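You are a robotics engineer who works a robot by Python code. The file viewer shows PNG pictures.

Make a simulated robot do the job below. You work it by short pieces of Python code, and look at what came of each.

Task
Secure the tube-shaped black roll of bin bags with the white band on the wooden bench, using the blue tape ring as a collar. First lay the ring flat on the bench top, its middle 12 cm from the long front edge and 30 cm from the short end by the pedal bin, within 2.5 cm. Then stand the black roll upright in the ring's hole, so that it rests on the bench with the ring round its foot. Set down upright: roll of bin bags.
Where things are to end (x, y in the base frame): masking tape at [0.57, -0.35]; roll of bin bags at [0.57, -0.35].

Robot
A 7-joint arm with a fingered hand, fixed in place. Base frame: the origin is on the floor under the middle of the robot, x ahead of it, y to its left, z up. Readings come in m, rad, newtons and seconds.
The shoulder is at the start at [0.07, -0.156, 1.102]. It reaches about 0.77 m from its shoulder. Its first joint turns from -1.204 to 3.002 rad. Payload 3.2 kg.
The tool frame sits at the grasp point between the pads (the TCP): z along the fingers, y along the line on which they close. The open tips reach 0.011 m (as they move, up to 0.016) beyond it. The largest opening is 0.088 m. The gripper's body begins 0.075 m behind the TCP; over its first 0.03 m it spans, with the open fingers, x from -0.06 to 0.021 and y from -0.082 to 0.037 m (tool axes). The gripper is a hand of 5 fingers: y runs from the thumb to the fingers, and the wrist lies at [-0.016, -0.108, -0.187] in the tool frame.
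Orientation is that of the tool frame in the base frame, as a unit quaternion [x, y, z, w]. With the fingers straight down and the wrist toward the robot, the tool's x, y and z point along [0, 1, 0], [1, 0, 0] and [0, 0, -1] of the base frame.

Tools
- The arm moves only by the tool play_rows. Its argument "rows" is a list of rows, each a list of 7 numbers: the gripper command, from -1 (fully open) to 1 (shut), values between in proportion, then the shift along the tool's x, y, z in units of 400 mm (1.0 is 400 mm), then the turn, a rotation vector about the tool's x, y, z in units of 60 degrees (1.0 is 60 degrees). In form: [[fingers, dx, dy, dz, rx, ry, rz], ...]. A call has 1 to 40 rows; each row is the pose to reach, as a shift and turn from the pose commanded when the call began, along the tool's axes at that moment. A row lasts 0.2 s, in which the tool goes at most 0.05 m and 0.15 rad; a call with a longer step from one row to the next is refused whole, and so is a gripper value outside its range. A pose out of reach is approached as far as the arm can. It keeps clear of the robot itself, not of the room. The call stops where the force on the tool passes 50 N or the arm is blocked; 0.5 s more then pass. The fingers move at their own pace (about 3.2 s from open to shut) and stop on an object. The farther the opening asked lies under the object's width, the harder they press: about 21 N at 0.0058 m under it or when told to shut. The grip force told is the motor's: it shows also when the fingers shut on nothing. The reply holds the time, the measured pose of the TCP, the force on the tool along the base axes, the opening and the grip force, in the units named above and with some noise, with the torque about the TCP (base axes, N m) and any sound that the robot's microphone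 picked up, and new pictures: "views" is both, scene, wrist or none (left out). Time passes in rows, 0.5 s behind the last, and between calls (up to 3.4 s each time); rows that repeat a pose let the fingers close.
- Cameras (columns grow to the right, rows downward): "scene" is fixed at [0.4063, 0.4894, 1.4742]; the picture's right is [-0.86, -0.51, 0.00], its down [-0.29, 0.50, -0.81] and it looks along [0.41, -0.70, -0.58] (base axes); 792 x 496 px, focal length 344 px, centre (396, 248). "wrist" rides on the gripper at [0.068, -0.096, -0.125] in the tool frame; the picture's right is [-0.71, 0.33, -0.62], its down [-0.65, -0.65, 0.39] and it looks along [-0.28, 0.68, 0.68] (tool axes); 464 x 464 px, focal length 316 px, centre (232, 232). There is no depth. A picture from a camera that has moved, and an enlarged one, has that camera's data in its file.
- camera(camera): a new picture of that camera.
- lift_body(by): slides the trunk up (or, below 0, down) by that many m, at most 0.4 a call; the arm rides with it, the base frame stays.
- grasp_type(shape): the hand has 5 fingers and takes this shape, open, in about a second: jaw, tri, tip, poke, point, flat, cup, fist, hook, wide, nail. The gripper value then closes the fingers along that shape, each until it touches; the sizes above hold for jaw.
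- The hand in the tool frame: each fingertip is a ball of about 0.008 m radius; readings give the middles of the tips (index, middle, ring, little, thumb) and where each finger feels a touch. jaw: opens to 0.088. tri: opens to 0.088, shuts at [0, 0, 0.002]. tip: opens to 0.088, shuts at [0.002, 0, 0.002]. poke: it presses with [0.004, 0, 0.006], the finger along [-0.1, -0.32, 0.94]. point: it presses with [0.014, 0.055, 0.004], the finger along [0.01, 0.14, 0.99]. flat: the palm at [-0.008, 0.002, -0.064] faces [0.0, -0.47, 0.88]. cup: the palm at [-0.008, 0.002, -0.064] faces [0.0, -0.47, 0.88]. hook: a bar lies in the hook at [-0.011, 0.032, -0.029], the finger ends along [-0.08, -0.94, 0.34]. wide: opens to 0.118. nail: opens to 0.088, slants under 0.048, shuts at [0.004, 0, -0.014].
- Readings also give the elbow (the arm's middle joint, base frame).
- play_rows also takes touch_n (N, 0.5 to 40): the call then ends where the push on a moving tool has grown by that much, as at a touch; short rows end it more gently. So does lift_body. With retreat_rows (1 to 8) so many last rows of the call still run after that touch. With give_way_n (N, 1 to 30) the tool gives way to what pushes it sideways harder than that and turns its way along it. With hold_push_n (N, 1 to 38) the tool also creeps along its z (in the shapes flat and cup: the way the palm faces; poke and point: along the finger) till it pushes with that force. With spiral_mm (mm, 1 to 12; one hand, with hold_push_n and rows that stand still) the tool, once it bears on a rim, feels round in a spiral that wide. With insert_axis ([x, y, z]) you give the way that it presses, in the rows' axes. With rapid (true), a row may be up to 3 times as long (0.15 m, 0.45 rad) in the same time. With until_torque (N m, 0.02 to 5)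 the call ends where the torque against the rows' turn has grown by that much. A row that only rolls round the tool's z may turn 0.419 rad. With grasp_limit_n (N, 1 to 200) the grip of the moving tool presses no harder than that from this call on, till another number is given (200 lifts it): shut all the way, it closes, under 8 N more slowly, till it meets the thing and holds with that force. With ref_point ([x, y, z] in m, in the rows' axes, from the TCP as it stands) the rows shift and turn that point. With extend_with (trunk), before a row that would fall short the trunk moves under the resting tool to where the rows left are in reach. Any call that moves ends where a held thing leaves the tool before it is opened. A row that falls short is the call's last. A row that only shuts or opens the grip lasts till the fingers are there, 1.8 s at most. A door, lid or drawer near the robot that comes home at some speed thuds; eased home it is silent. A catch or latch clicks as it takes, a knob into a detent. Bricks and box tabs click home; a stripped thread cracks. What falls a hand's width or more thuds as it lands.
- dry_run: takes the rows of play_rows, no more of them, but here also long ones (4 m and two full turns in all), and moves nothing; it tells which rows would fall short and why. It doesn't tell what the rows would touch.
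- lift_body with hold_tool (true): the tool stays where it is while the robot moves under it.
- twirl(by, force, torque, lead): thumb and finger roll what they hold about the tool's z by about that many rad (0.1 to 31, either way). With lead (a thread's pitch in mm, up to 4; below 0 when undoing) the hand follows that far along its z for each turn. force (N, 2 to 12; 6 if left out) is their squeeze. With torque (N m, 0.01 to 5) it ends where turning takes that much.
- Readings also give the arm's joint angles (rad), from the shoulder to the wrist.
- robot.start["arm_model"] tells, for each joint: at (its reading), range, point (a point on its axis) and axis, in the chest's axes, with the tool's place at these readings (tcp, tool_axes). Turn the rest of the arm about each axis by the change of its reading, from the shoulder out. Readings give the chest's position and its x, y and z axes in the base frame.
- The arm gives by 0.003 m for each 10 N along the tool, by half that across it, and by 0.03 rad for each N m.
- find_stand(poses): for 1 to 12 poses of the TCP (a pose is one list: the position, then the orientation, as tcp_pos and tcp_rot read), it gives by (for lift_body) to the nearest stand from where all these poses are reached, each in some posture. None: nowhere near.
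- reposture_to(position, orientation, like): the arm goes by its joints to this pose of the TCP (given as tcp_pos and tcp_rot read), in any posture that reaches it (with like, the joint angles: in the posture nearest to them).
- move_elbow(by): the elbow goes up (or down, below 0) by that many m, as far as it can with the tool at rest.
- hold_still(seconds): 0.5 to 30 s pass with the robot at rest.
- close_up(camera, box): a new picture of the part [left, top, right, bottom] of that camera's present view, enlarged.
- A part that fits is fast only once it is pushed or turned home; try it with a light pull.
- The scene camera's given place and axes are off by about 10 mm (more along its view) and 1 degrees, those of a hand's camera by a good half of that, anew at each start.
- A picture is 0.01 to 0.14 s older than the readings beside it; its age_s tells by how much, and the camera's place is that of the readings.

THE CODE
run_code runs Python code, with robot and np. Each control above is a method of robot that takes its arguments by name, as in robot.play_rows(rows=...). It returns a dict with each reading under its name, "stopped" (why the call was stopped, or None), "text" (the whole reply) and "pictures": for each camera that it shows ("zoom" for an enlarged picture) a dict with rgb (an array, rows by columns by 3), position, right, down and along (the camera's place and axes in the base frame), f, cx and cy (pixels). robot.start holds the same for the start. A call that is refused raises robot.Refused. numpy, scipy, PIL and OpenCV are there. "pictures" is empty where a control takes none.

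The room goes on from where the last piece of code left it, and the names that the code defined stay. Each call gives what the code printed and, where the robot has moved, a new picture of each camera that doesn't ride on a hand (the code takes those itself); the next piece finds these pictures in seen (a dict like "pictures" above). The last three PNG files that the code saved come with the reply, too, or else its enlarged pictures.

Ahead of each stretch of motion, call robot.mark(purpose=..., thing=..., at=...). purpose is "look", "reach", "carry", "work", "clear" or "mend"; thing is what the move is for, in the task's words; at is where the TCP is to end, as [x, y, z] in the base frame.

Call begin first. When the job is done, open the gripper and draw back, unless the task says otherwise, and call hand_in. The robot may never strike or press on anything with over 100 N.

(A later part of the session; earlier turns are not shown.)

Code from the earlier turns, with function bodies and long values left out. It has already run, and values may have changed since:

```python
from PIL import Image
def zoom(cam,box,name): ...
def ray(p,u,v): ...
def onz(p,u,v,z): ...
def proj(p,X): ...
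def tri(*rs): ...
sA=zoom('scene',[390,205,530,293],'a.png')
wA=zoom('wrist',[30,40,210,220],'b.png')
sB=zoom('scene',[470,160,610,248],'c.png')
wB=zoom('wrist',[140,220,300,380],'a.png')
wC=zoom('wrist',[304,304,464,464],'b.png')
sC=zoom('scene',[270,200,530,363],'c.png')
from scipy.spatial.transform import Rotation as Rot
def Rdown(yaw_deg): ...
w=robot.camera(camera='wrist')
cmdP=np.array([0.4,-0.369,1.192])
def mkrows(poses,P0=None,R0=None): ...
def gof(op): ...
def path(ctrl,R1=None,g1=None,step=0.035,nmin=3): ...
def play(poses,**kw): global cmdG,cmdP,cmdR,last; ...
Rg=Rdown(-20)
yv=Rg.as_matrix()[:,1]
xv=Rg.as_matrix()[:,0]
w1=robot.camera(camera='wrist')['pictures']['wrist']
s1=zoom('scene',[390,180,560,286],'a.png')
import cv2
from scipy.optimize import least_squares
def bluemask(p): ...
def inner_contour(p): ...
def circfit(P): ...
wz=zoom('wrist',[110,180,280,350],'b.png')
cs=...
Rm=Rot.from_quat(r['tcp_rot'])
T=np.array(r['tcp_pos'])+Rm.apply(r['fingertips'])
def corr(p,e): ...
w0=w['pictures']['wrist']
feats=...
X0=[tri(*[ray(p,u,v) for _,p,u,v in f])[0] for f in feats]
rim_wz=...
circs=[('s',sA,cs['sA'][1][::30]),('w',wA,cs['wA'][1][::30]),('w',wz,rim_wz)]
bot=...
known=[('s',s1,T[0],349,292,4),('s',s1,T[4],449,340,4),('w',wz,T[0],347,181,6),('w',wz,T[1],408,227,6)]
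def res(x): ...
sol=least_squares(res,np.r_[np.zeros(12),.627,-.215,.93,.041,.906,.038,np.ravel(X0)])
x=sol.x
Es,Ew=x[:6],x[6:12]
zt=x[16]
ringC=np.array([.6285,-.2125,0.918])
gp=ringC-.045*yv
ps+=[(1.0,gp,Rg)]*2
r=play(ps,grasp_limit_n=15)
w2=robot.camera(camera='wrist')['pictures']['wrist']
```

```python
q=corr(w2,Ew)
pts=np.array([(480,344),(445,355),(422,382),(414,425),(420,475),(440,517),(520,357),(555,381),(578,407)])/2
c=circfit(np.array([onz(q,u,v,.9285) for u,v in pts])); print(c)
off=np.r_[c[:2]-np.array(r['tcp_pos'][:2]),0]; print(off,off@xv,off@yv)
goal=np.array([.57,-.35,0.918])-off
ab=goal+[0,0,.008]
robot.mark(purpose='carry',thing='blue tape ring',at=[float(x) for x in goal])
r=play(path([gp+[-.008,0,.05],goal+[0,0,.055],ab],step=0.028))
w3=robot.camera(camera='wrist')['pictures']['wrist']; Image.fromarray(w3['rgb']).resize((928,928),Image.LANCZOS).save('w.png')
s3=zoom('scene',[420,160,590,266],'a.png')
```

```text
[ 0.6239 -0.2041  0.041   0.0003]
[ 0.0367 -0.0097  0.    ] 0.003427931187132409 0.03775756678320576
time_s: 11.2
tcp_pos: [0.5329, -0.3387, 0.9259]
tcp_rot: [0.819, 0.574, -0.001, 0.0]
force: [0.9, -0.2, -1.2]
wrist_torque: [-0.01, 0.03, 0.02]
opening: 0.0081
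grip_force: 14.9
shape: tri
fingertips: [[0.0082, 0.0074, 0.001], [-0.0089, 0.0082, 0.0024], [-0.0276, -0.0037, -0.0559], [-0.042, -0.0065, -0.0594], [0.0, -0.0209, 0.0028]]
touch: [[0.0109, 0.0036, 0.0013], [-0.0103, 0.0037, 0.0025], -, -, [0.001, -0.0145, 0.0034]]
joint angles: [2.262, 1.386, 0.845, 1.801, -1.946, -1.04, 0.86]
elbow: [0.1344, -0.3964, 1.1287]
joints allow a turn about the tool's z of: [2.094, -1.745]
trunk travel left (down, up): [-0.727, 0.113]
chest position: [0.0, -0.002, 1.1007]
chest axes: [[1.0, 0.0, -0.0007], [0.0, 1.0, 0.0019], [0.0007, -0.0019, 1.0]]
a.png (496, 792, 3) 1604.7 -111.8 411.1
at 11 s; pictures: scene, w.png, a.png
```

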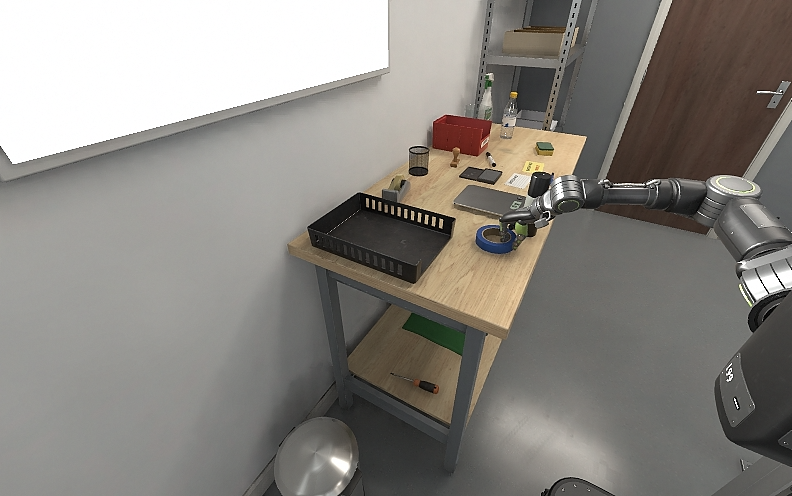

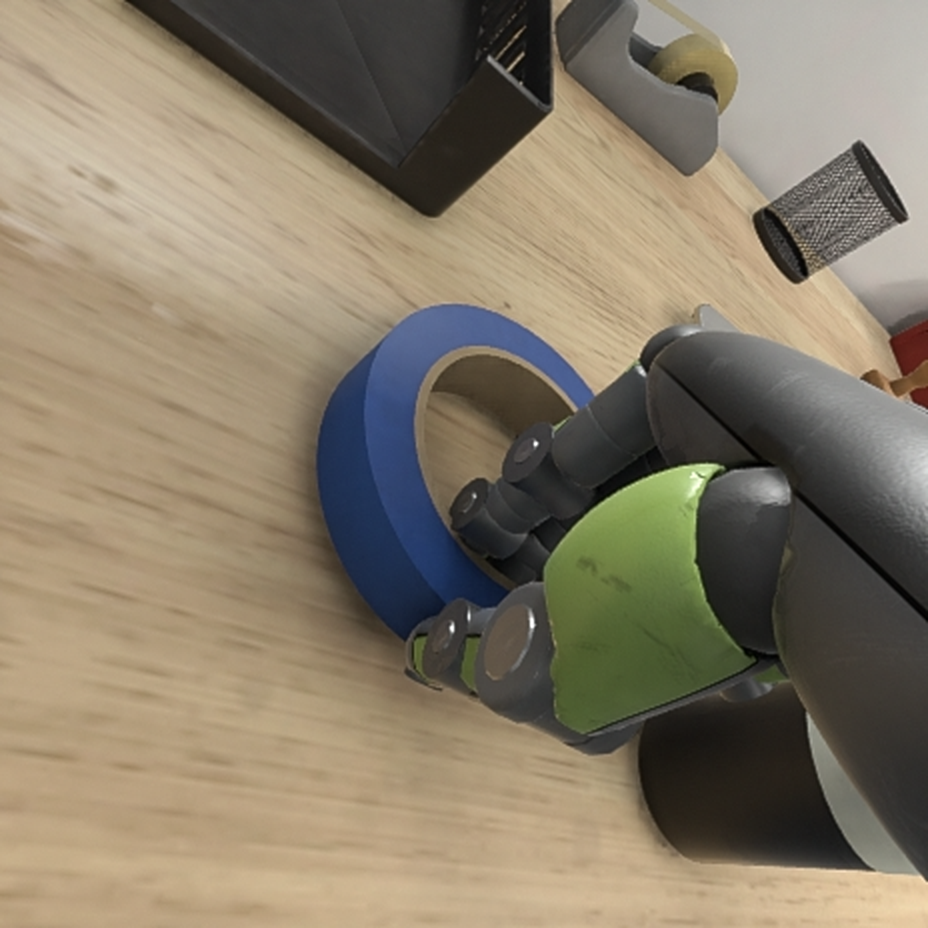

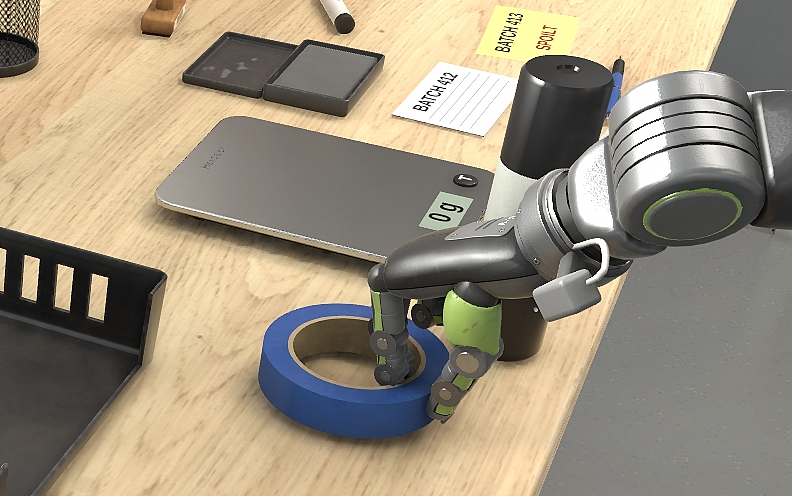

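```python
r=play([(1.0,goal+[0,0,dz],Rg) for dz in(.004,.001,-.001)],touch_n=3)
robot.mark(purpose='clear',thing='blue tape ring',at=[float(cmdP[0]),float(cmdP[1]),float(cmdP[2])])
r=play([(gof(0.044),cmdP,Rg)])
w4=robot.camera(camera='wrist')['pictures']['wrist']; Image.fromarray(w4['rgb']).resize((928,928),Image.LANCZOS).save('w.png')
s4=zoom('scene',[420,160,590,266],'a.png')
# roll fit from silhouettes
def sil(q,u,v,c):
    o,d=ray(q,u,v); n=np.array([d[1],-d[0]])/np.hypot(d[0],d[1]); return abs((c[:2]-o[:2])@n)-c[2]
sp=[(corr(sB,Es),325,190),(corr(sB,Es),433,208),(corr(sB,Es),295,313),(corr(sB,Es),399,333),(corr(wB,Ew),240,177),(corr(wB,Ew),132,229),(corr(wB,Ew),168,337),(corr(wB,Ew),270,306),(corr(w3,Ew),360,431.5),(corr(w3,Ew),435,435)]
so=least_squares(lambda c:[sil(q,u,v,c) for q,u,v in sp],[.504,-.452,.026]); print(so.x,so.fun)
print(circfit(np.array([onz(corr(w3,Ew),u/2,v/2,.905) for u,v in[(641,735),(639,770),(646,805),(662,838),(690,860)]])))
```

```text
time_s: 12.5
tcp_pos: [0.5319, -0.3383, 0.9177]
tcp_rot: [0.819, 0.574, -0.001, 0.0]
force: [0.6, -0.4, 0.4]
wrist_torque: [0.01, 0.07, -0.01]
opening: 0.0081
grip_force: 15.2
shape: tri
fingertips: [[0.0088, 0.0078, 0.0004], [-0.0089, 0.0082, 0.0024], [-0.0274, -0.003, -0.0546], [-0.0412, -0.0049, -0.0599], [0.0014, -0.021, 0.0032]]
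touch: [[0.0109, 0.0035, 0.0013], [-0.0099, 0.0027, 0.0028], -, -, [0.002, -0.0144, 0.0027]]
joint angles: [2.253, 1.384, 0.836, 1.801, -1.955, -1.023, 0.871]
elbow: [0.1352, -0.3942, 1.1278]
joints allow a turn about the tool's z of: [2.094, -1.745]
trunk travel left (down, up): [-0.727, 0.113]
chest position: [-0.0002, -0.0019, 1.1007]
chest axes: [[1.0, 0.0, -0.0004], [0.0, 1.0, 0.0018], [0.0004, -0.0018, 1.0]]
stopped in row 3: the force on the tool changed by as much as was asked; the commanded pose now lies on the row's line, as far along as the tool got
time_s: 13.2
tcp_pos: [0.532, -0.3382, 0.9177]
tcp_rot: [0.819, 0.574, -0.001, 0.0]
force: [-0.1, 0.2, 0.2]
wrist_torque: [0.02, 0.02, -0.02]
opening: 0.0131
grip_force: 0.0
shape: tri
fingertips: [[0.009, 0.0089, 0.0018], [-0.0088, 0.0103, 0.0038], [-0.0274, -0.003, -0.0546], [-0.0412, -0.0049, -0.0599], [-0.0009, -0.0243, 0.0031]]
touch: [-, -, -, -, [0.0028, -0.0157, 0.0035]]
joint angles: [2.253, 1.384, 0.836, 1.801, -1.955, -1.023, 0.873]
elbow: [0.1352, -0.3942, 1.1278]
joints allow a turn about the tool's z of: [2.094, -1.745]
trunk travel left (down, up): [-0.727, 0.113]
chest position: [-0.0002, -0.0019, 1.1007]
chest axes: [[1.0, 0.0, -0.0004], [0.0, 1.0, 0.0018], [0.0004, -0.0018, 1.0]]
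a.png (496, 792, 3) 1604.7 -111.8 411.1
[ 0.5021 -0.4525  0.0256] [-0.0002  0.0001 -0.0002  0.0006  0.0005 -0.0002  0.0004  0.     -0.0005
 -0.0006]
[ 0.5017 -0.4512  0.0243  0.    ]
at 14 s; pictures: scene, w.png, a.png
```

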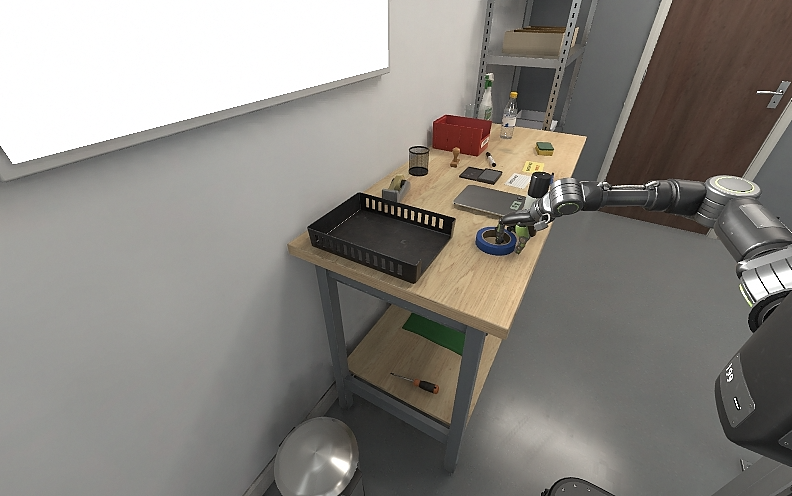

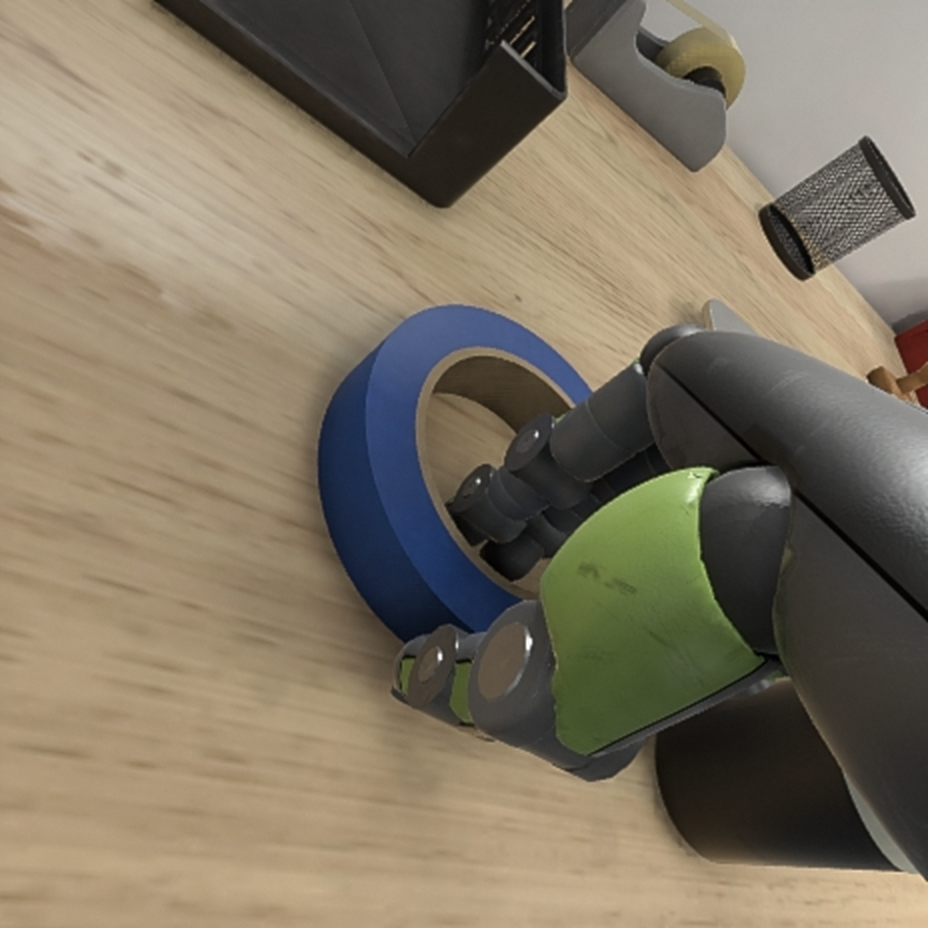

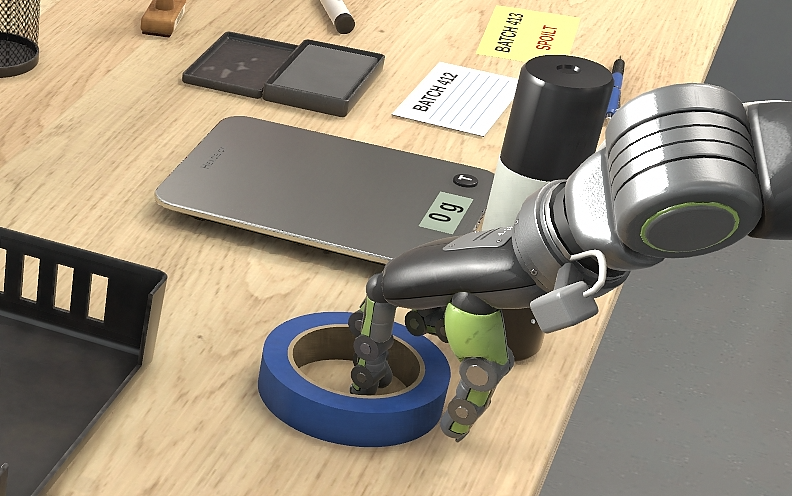

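```python
rollC=np.array([.502,-.4525,0]); P0=cmdP.copy()
over=rollC+[0,0,1.122]+.002*yv
ps=path([[P0[0],P0[1],1.12],[P0[0],P0[1],1.16],over+[0,0,.035],over],g1=-1,step=0.04)
for g,P,R in ps: print(round(g,2),P,R.inv().apply(rollC+[0,0,1.092]-P))
d=robot.dry_run(rows=mkrows(ps)); print(d['text'])
if d['text'].startswith('every row'):
    robot.mark(purpose='reach',thing='black roll of bin bags',at=[float(x) for x in over])
    r=play(ps)
    w5=robot.camera(camera='wrist')['pictures']['wrist']; Image.fromarray(w5['rgb']).resize((928,928),Image.LANCZOS).save('w.png')
    s5=zoom('scene',[430,120,660,264],'a.png')
```

```text
-0.11 [ 0.5319 -0.3383  0.9239] [-0.1175  0.011  -0.1681]
-0.22 [ 0.5319 -0.3383  0.9412] [-0.1175  0.011  -0.1508]
-0.33 [ 0.5319 -0.3384  0.9672] [-0.1174  0.0109 -0.1248]
-0.43 [ 0.5317 -0.339   0.9999] [-0.1168  0.0109 -0.0921]
-0.54 [ 0.5313 -0.3408  1.0369] [-0.115   0.0107 -0.0551]
-0.65 [ 0.5301 -0.3459  1.0758] [-0.1098  0.0101 -0.0162]
-0.76 [ 0.527  -0.3585  1.1127] [-0.0968  0.0087  0.0207]
-0.87 [ 0.5207 -0.384   1.1381] [-0.0708  0.0058  0.0461]
-0.98 [ 0.5132 -0.4148  1.1446] [-0.0393  0.0023  0.0526]
-1.0 [ 0.5072 -0.4394  1.1391] [-0.0141 -0.0004  0.0471]
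-1.0 [ 0.5042 -0.4518  1.128 ] [-0.0014 -0.0018  0.036 ]
-1.0 [ 0.5039 -0.4532  1.122 ] [-0.    -0.002  0.03 ]
every row is in reach
fingertips at the last pose, as now bent (base frame): [[0.534, -0.454, 1.12], [0.529, -0.472, 1.12], [0.491, -0.478, 1.174], [0.485, -0.491, 1.179], [0.474, -0.442, 1.121]]
time_s: 16.6
tcp_pos: [0.505, -0.4527, 1.1245]
tcp_rot: [0.819, 0.574, 0.002, 0.0]
force: [0.1, -0.6, -0.7]
wrist_torque: [-0.01, 0.0, 0.02]
opening: 0.0875
grip_force: 0.0
shape: tri
fingertips: [[0.0085, 0.0502, -0.0018], [-0.0085, 0.0523, 0.0043], [-0.0276, -0.0036, -0.0468], [-0.0418, -0.0069, -0.0525], [0.0001, -0.0537, 0.0017]]
joint angles: [2.602, 1.293, 0.983, 1.295, -1.621, -1.414, 0.271]
elbow: [0.1308, -0.389, 1.1726]
joints allow a turn about the tool's z of: [1.745, -0.873]
trunk travel left (down, up): [-0.727, 0.113]
chest position: [-0.0003, -0.0022, 1.1007]
chest axes: [[1.0, 0.0, -0.0004], [0.0, 1.0, 0.0021], [0.0004, -0.0021, 1.0]]
a.png (496, 792, 3) 1186.0 -117.1 440.8
at 17 s; pictures: scene, w.png, a.png
```

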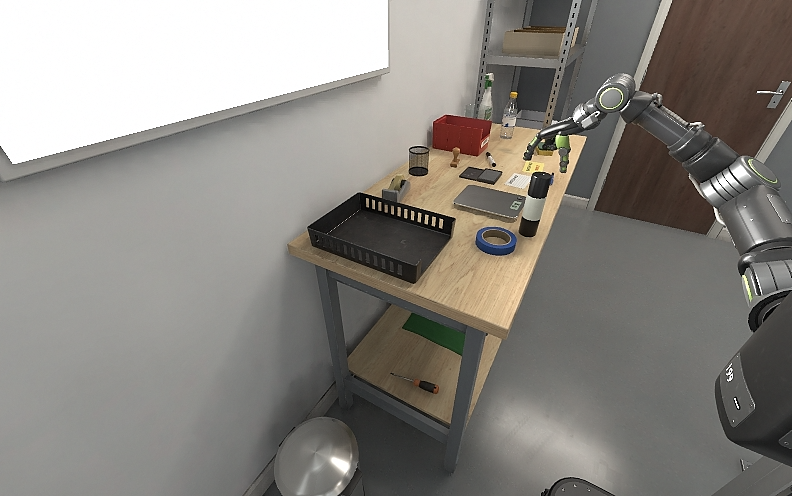

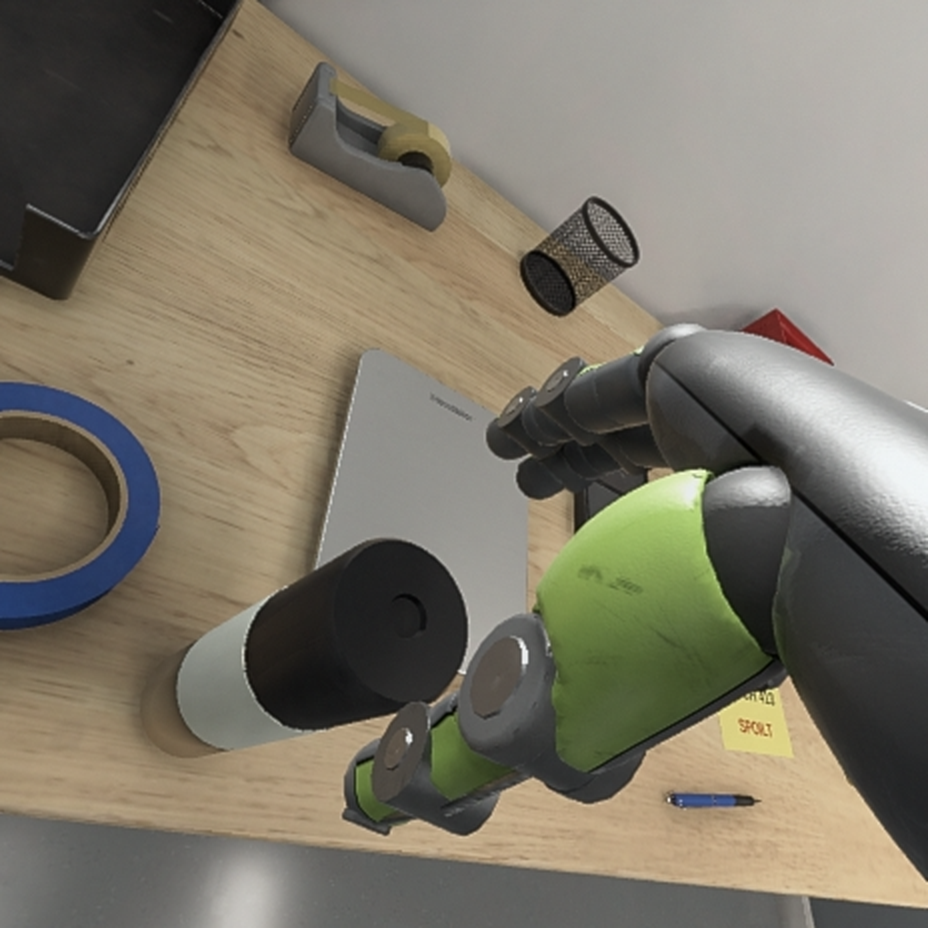

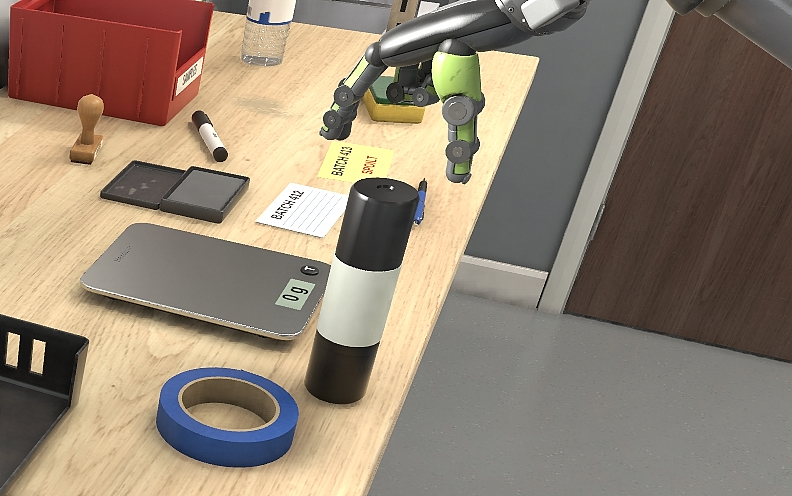

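```python
q=corr(w5,Ew)
print('top',tri(ray(q,409/2,615/2),ray(corr(sB,Es),406,82)),tri(ray(q,409/2,615/2),ray(corr(wB,Ew),367,196)))
print('top raw',tri(ray(w5,409/2,615/2),ray(wB,367,196)))
print('ring wrist',circfit(np.array([onz(q,u/2,v/2,.9285) for u,v in[(10,410),(60,418),(100,442),(123,475),(127,510),(110,548),(70,573),(20,582)]])))
sR=zoom('scene',[440,180,580,268],'a.png')
ringS=circfit(np.array([onz(corr(sR,Es),u,v,.9285) for u,v in inner_contour(sR)])); print('ring scene',ringS)
sH=zoom('scene',[490,110,630,198],'b.png')
Rm=Rot.from_quat(r['tcp_rot']);T5=np.array(r['tcp_pos'])+Rm.apply(r['fingertips'])
print(proj(corr(sH,Es),T5),proj(q,T5)*2)
print(w5['position']-Rm.apply([0.068,-0.096,-0.125]))
```

```text
top (array([ 0.5035, -0.4512,  1.093 ]), [np.float64(0.00024062995112685877), np.float64(0.00024062995112684887)]) (array([ 0.5042, -0.4524,  1.0919]), [np.float64(0.00037509406847386034), np.float64(0.00037509406847400107)])
top raw (array([ 0.5013, -0.4543,  1.0937]), [np.float64(0.0007230307552916527), np.float64(0.000723030755291714)])
ring wrist [ 0.5693 -0.3451  0.0413  0.0004]
a.png (496, 792, 3) 1941.3 -246.5 383.3
ring scene [ 0.5686 -0.3469  0.0412  0.0002]
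b.png (496, 792, 3) 1941.3 -528.4 777.8
[[203.5748 269.2735]
 [216.779  271.9541]
 [371.2544 190.2416]
 [397.239  173.435 ]
 [412.7781 337.3526]] [[515.5868 443.517 ]
 [539.7693 480.7313]
 [692.7501 618.2232]
 [752.1343 661.9279]
 [394.1375 784.9808]]
[ 0.5045 -0.452   1.1249]
at 17 s; pictures: a.png, b.png
```

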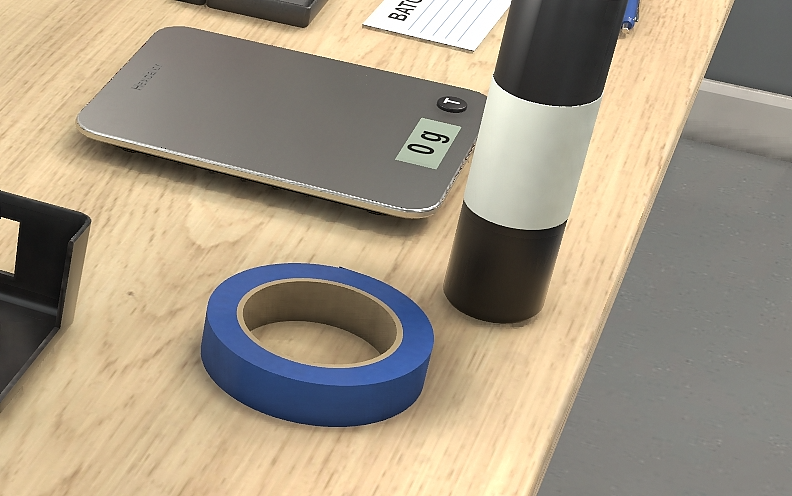

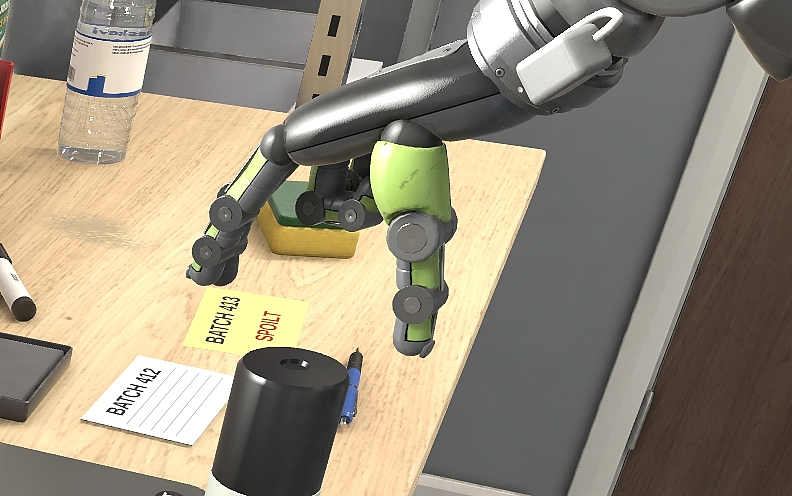

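```python
cmdP=np.array([.5047,-.4523,1.1247])
gr=np.array([.5032,-.4520,1.073])+.002*yv
robot.mark(purpose='reach',thing='black roll of bin bags',at=[float(x) for x in gr])
ps=path([gr],g1=gof(0.076),step=0.02)+[(1.0,gr,Rg)]*2
r=play(ps,grasp_limit_n=12)
w6=robot.camera(camera='wrist')['pictures']['wrist']; Image.fromarray(w6['rgb']).resize((928,928),Image.LANCZOS).save('w.png')
s6=zoom('scene',[440,135,640,260],'a.png')
```

```text
time_s: 20.3
tcp_pos: [0.5055, -0.4551, 1.0724]
tcp_rot: [0.819, 0.573, 0.0, -0.001]
force: [0.0, 0.0, -0.1]
mean force: [-0.43, 0.2, 0.09]
wrist_torque: [0.01, 0.09, 0.03]
opening: 0.0458
grip_force: 12.2
shape: tri
fingertips: [[0.0091, 0.0295, 0.0034], [-0.0091, 0.0289, 0.0038], [-0.0281, -0.0042, -0.0526], [-0.0419, -0.0076, -0.0582], [0.0007, -0.0344, 0.0018]]
touch: [[0.0082, 0.0226, -0.0187], [-0.0079, 0.0228, 0.003], -, -, [0.0, -0.0285, 0.0019]]
joint angles: [2.58, 1.403, 0.93, 1.417, -1.679, -1.332, 0.314]
elbow: [0.1199, -0.3986, 1.1459]
joints allow a turn about the tool's z of: [1.745, -1.047]
trunk travel left (down, up): [-0.727, 0.113]
chest position: [-0.0002, -0.0022, 1.1007]
chest axes: [[1.0, 0.0, -0.0005], [0.0, 1.0, 0.0021], [0.0005, -0.0021, 1.0]]
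a.png (496, 792, 3) 1364.0 -174.2 448.0
at 20 s; pictures: scene, w.png, a.png
```

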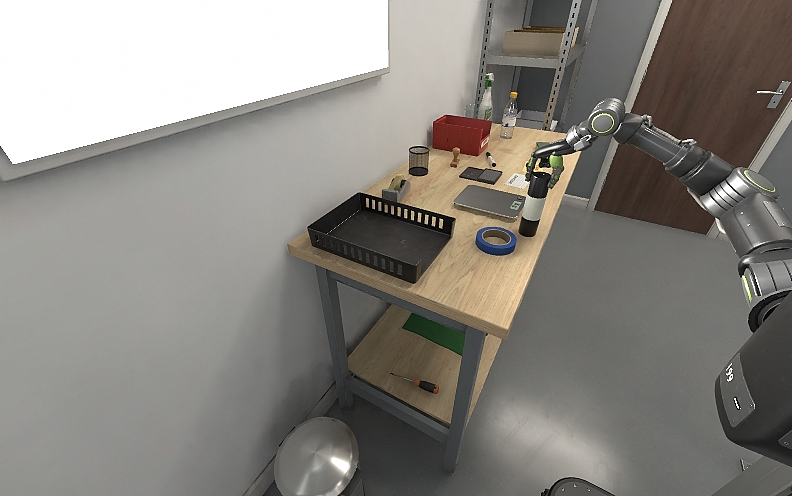

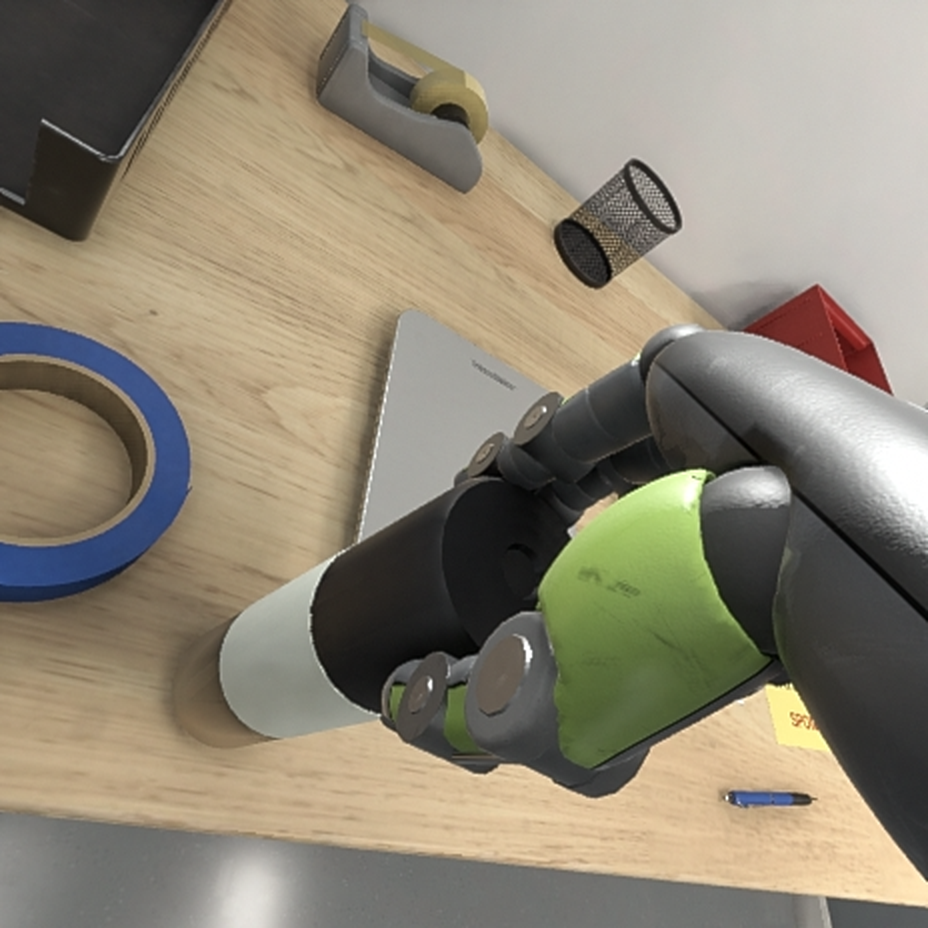

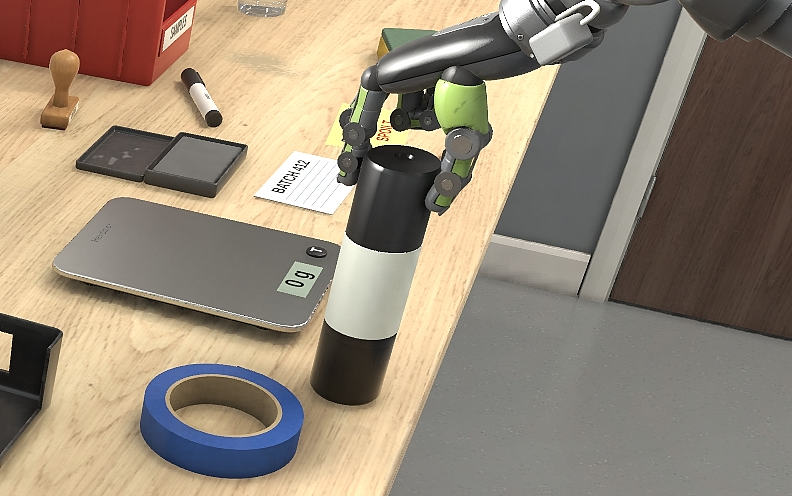

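```python
sh=np.array([.569-.5030,-.346+.4522,0])
ab=gr+sh+[0,0,.042]
ps=path([gr+[0,0,.06],gr+[0,0,.065],ab+[0,0,.015],ab],step=0.022)
for g,P,R in ps: print(P-gr)
d=robot.dry_run(rows=mkrows(ps)); print(d['text'])
if d['text'].startswith('every row'):
    robot.mark(purpose='carry',thing='black roll of bin bags',at=[float(x) for x in gr+sh])
    r=play(ps)
    w7=robot.camera(camera='wrist')['pictures']['wrist']; Image.fromarray(w7['rgb']).resize((928,928),Image.LANCZOS).save('w.png')
    s7=zoom('scene',[400,135,600,260],'a.png')
```

```text
[0.     0.     0.0033]
[0.     0.0001 0.0125]
[0.0006 0.0009 0.0264]
[0.0036 0.0059 0.0426]
[0.0122 0.0197 0.0533]
[0.0231 0.0372 0.0566]
[0.0342 0.055  0.0566]
[0.0446 0.0718 0.0549]
[0.0537 0.0864 0.0522]
[0.0608 0.0978 0.0488]
[0.0651 0.1048 0.0448]
[0.066  0.1062 0.042 ]
every row is in reach
fingertips at the last pose, as now bent (base frame): [[0.602, -0.349, 1.11], [0.596, -0.366, 1.11], [0.558, -0.373, 1.166], [0.551, -0.385, 1.171], [0.54, -0.336, 1.111]]
time_s: 23.1
tcp_pos: [0.5727, -0.3481, 1.1134]
tcp_rot: [0.819, 0.573, 0.0, 0.0]
force: [0.2, 0.8, -2.1]
wrist_torque: [-0.03, 0.01, 0.02]
opening: 0.0456
grip_force: 12.0
shape: tri
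fingertips: [[0.0091, 0.0295, 0.0034], [-0.0091, 0.0289, 0.0038], [-0.0276, -0.0033, -0.0558], [-0.0412, -0.0071, -0.059], [0.0007, -0.0344, 0.0018]]
touch: [[0.0081, 0.0215, -0.0169], [-0.0078, 0.0229, 0.003], -, -, [-0.0003, -0.0281, 0.0017]]
joint angles: [2.416, 1.038, 1.025, 1.312, -1.573, -1.314, 0.55]
elbow: [0.1773, -0.3573, 1.2034]
joints allow a turn about the tool's z of: [1.396, -1.047]
trunk travel left (down, up): [-0.727, 0.113]
chest position: [0.0012, -0.0013, 1.1032]
chest axes: [[1.0, 0.0, -0.0011], [0.0, 1.0, 0.0021], [0.0011, -0.0021, 1.0]]
a.png (496, 792, 3) 1364.0 -15.8 448.0
at 23 s; pictures: scene, w.png, a.png
```

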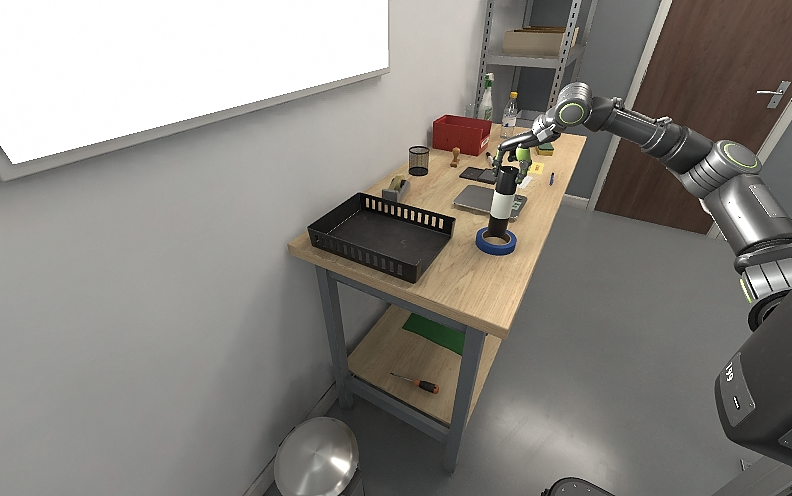

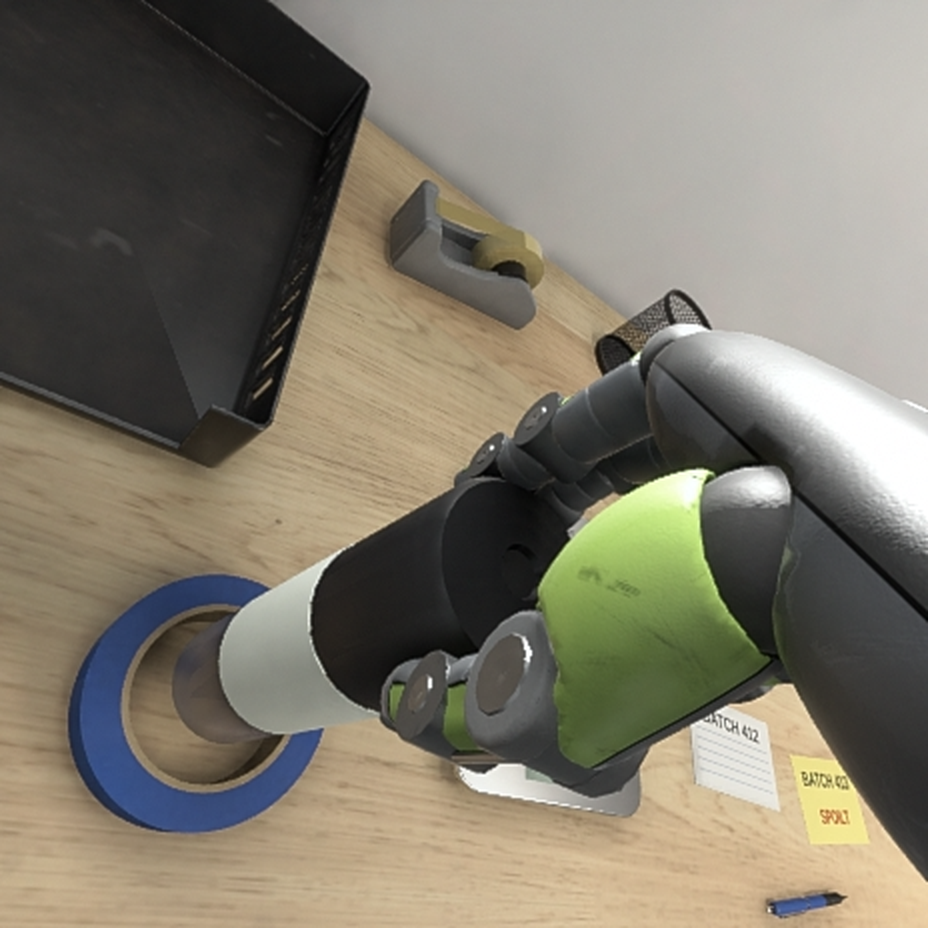

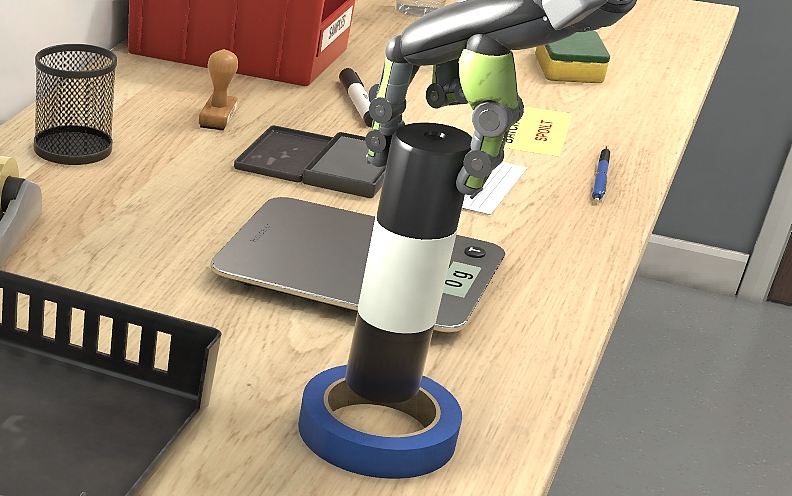

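```python
q=corr(w7,Ew); qs=corr(s7,Es)
print('ring',circfit(np.array([onz(q,u/2,v/2,.9285) for u,v in[(215,604),(175,616),(140,650),(122,700),(128,745),(160,780),(205,793),(250,780),(280,752)]])))
print('foot w',circfit(np.array([onz(q,u/2,v/2,.947) for u,v in[(200,633),(180,657),(173,688),(180,718),(200,738),(222,743)]])))
print('foot s',circfit(np.array([onz(qs,u,v,.947) for u,v in[(346,378),(354,393),(370,401),(390,403),(408,399),(419,388)]])))
def axfit(sp): 
    so=least_squares(lambda c:[sil(q_,u,v,c) for q_,u,v in sp],[.569,-.346,.026]); return so.x
print('low band',axfit([(qs,358,313),(qs,434,325),(q,121,304),(q,140,366.5)]),'high band',axfit([(qs,374,220),(qs,457,233),(q,172,274),(q,188,358)]))
print('top',tri(ray(qs,435,135),ray(q,520/2,572/2)))
```

```text
ring [ 0.5685 -0.3459  0.0409  0.0003]
foot w [ 0.5709 -0.3448  0.0257  0.0002]
foot s [ 0.5709 -0.344   0.0251  0.0006]
low band [ 0.5699 -0.3432  0.0253] high band [ 0.5697 -0.3447  0.0263]
top (array([ 0.5685, -0.3442,  1.1338]), [np.float64(0.00011076004679679795), np.float64(0.00011076004679682541)])
at 23 s; pictures: none, as the robot has not moved
```

```python
P0=cmdP.copy(); ps=[]
for k,dz in enumerate([.005,.01,.015,.02,.025,.03,.035,.038,.040,.042,.044]):
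    ps.append((1.0,P0+np.array([-.002,-.001,0])*min(1,(k+1)/3)-[0,0,dz],Rg))
robot.mark(purpose='carry',thing='black roll of bin bags',at=[0.5705,-0.349,1.0725])
r=play(ps,touch_n=3)
w8=robot.camera(camera='wrist')['pictures']['wrist']; Image.fromarray(w8['rgb']).resize((928,928),Image.LANCZOS).save('w.png')
s8=zoom('scene',[400,140,600,265],'a.png')
```

```text
time_s: 26.1
tcp_pos: [0.5696, -0.3491, 1.0723]
tcp_rot: [0.819, 0.573, 0.0, 0.0]
force: [-0.3, 0.6, -1.0]
wrist_torque: [-0.03, -0.03, -0.05]
opening: 0.0456
grip_force: 12.1
shape: tri
fingertips: [[0.0091, 0.0295, 0.0034], [-0.0091, 0.0289, 0.0038], [-0.0276, -0.0033, -0.0558], [-0.0412, -0.0071, -0.059], [0.0007, -0.0344, 0.0018]]
touch: [[0.0069, 0.0217, -0.0156], [-0.0079, 0.0231, 0.0032], -, -, [-0.0003, -0.0275, 0.002]]
joint angles: [2.4, 1.112, 0.97, 1.424, -1.621, -1.241, 0.609]
elbow: [0.1703, -0.3657, 1.191]
joints allow a turn about the tool's z of: [1.571, -1.222]
trunk travel left (down, up): [-0.729, 0.111]
chest position: [0.001, -0.0011, 1.1032]
chest axes: [[1.0, 0.0, -0.0009], [0.0, 1.0, 0.0019], [0.0009, -0.0019, 1.0]]
stopped in row 11: the force on the tool changed by as much as was asked; the commanded pose now lies on the row's line, as far along as the tool got
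a.png (496, 792, 3) 1364.0 -15.8 428.2
at 26 s; pictures: scene, w.png, a.png
```

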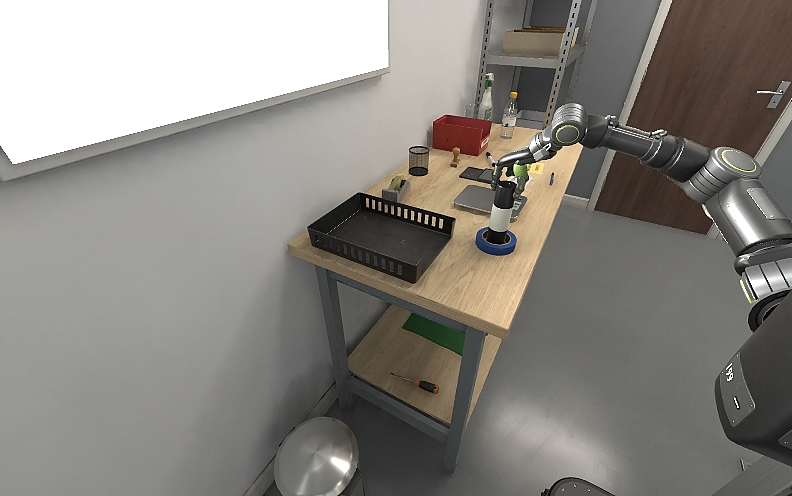

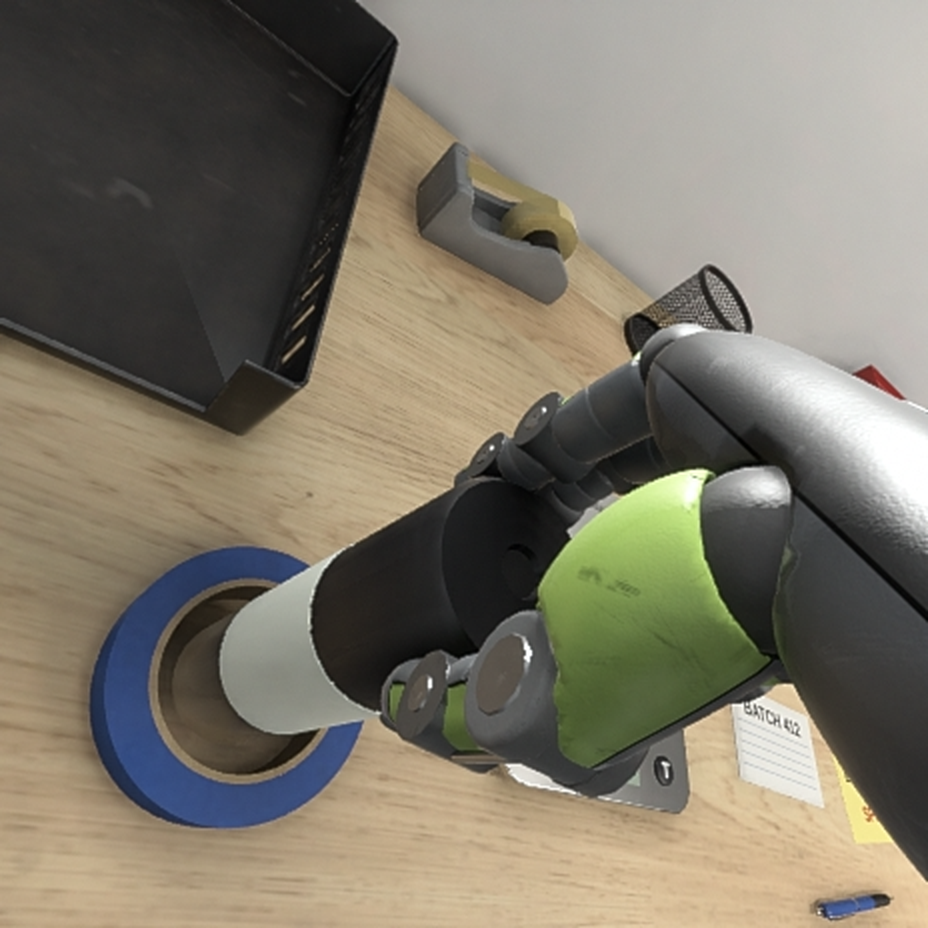

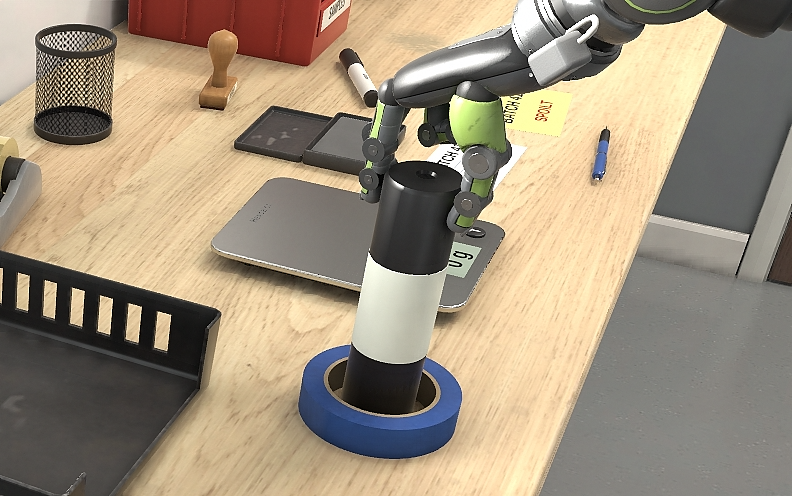

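```python
P0=cmdP.copy(); end=np.array([.45,-.34,1.18])
robot.mark(purpose='clear',thing='black roll of bin bags',at=[float(x) for x in end])
r=play([(-1.0,P0,Rg)]*5)
if r['opening']>0.066:
    ps=path([P0+[0,0,.06],P0+[0,0,.09],end],step=0.035)
    d=robot.dry_run(rows=mkrows(ps)); print(d['text'])
    if d['text'].startswith('every row'): r=play(ps)
w9=robot.camera(camera='wrist')['pictures']['wrist']; Image.fromarray(w9['rgb']).resize((928,928),Image.LANCZOS).save('w.png')
s9=zoom('scene',[400,140,600,265],'a.png')
```

```text
time_s: 28.2
tcp_pos: [0.5693, -0.3494, 1.0724]
tcp_rot: [0.819, 0.574, 0.001, -0.001]
force: [0.1, -0.4, -0.6]
mean force: [0.09, 0.05, 0.35]
wrist_torque: [0.03, 0.01, 0.02]
opening: 0.0871
grip_force: 0.1
shape: tri
fingertips: [[0.0096, 0.0489, -0.0013], [-0.0085, 0.0508, 0.0039], [-0.0278, -0.0048, -0.047], [-0.0423, -0.0057, -0.0527], [-0.0007, -0.0534, 0.0034]]
joint angles: [2.402, 1.114, 0.97, 1.426, -1.621, -1.241, 0.609]
elbow: [0.1703, -0.3657, 1.191]
joints allow a turn about the tool's z of: [1.571, -1.222]
trunk travel left (down, up): [-0.729, 0.111]
chest position: [0.0007, -0.001, 1.1032]
chest axes: [[1.0, 0.0, -0.0007], [0.0, 1.0, 0.0018], [0.0007, -0.0018, 1.0]]
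every row is in reach
fingertips at the last pose, as now bent (base frame): [[0.499, -0.348, 1.181], [0.495, -0.366, 1.176], [0.437, -0.365, 1.226], [0.43, -0.377, 1.232], [0.4, -0.322, 1.176]]
time_s: 30.6
tcp_pos: [0.4488, -0.3404, 1.1804]
tcp_rot: [0.819, 0.574, 0.001, -0.001]
force: [0.9, 0.2, 0.1]
wrist_torque: [0.05, -0.02, 0.0]
opening: 0.0871
grip_force: 0.0
shape: tri
fingertips: [[0.0096, 0.0489, -0.0013], [-0.0085, 0.0508, 0.0039], [-0.0278, -0.0048, -0.047], [-0.0423, -0.0057, -0.0527], [-0.0007, -0.0534, 0.0034]]
joint angles: [2.716, 1.316, 1.141, 1.677, -1.634, -1.707, 0.6]
elbow: [0.1179, -0.3886, 1.1794]
joints allow a turn about the tool's z of: [1.92, -1.571]
trunk travel left (down, up): [-0.729, 0.111]
chest position: [0.0004, -0.0021, 1.1026]
chest axes: [[1.0, 0.0, -0.0002], [0.0, 1.0, 0.0018], [0.0002, -0.0018, 1.0]]
a.png (496, 792, 3) 1364.0 -15.8 428.2
at 31 s; pictures: scene, w.png, a.png
```

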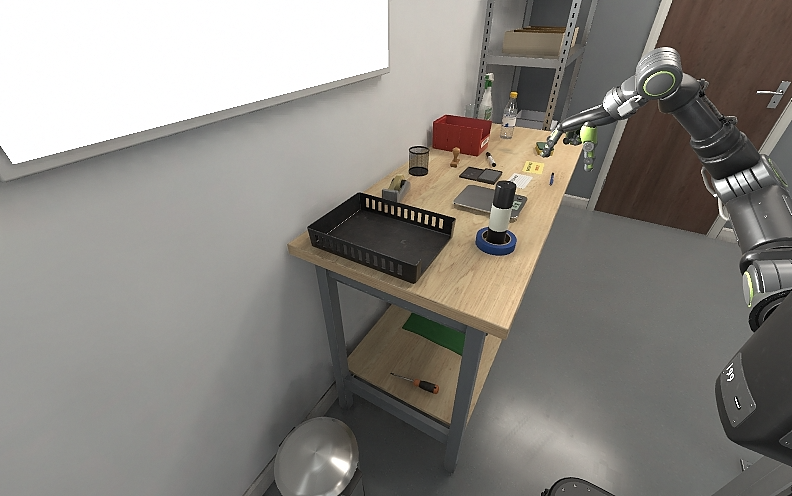

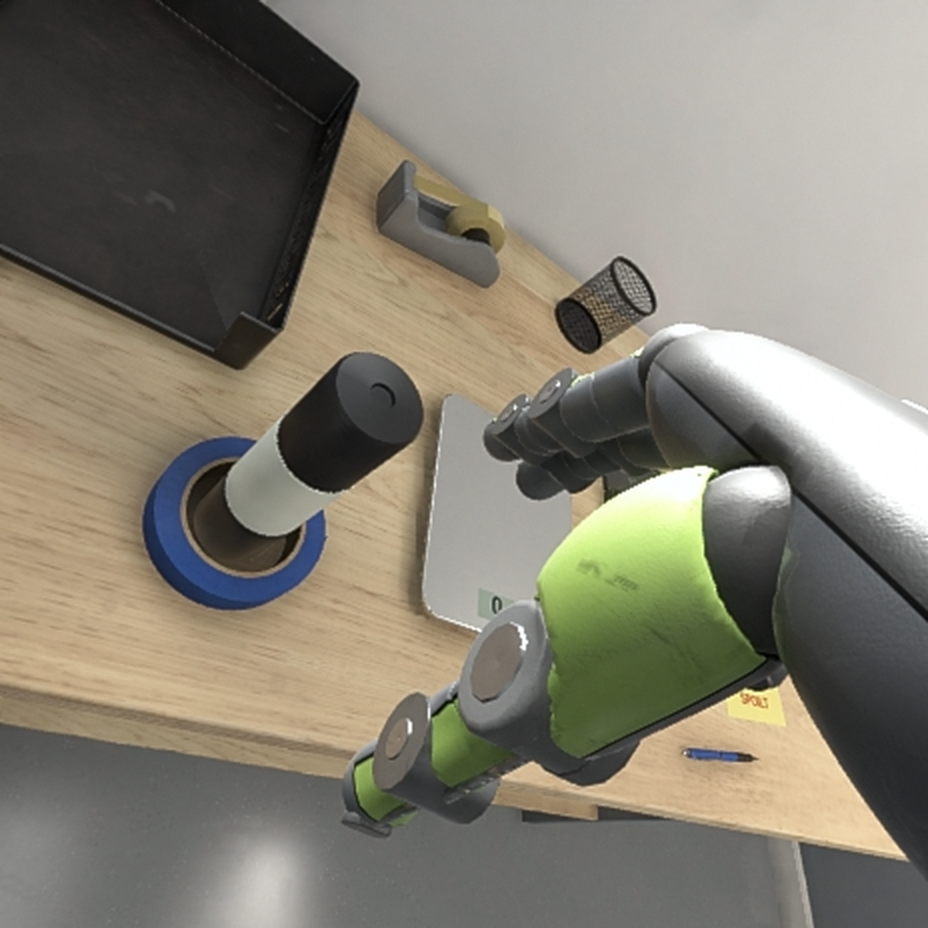

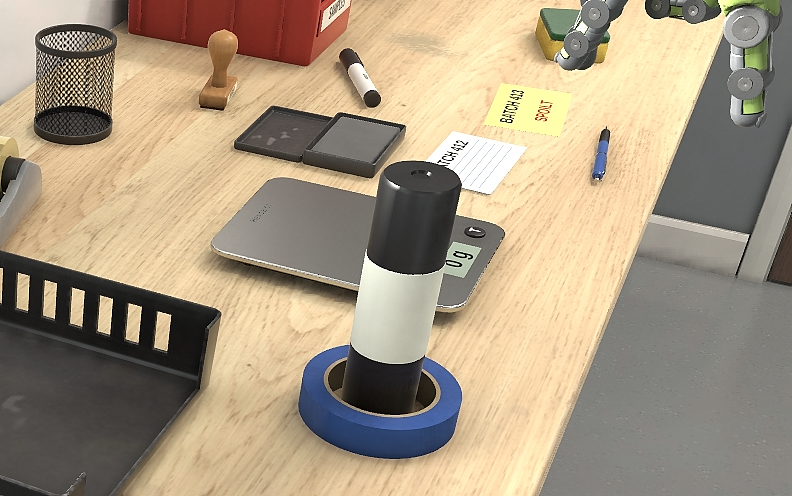

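```python
q=corr(w9,Ew); qs=corr(s9,Es)
print('roll top',tri(ray(qs,422,174),ray(q,382/2,395/2)))
c=circfit(np.array([onz(qs,u,v,.9285) for u,v in[(345,359),(324,378),(335,402),(385,418),(425,412),(441,392),(425,369)]])); print('ring',c)
k=onz(corr(sC,Es),724,394,.9032); print('from front edge',c[0]-k[0],'from short end',k[1]-c[1])
```

```text
roll top (array([ 0.57  , -0.3463,  1.0929]), [np.float64(0.00047467402421476926), np.float64(0.0004746740242146545)])
ring [ 0.568  -0.3455  0.0413  0.0012]
from front edge 0.11887220029445289 from short end 0.29699062681362237
at 31 s; pictures: none, as the robot has not moved
```

Request:
hand_in()

```text
Handed in.
```

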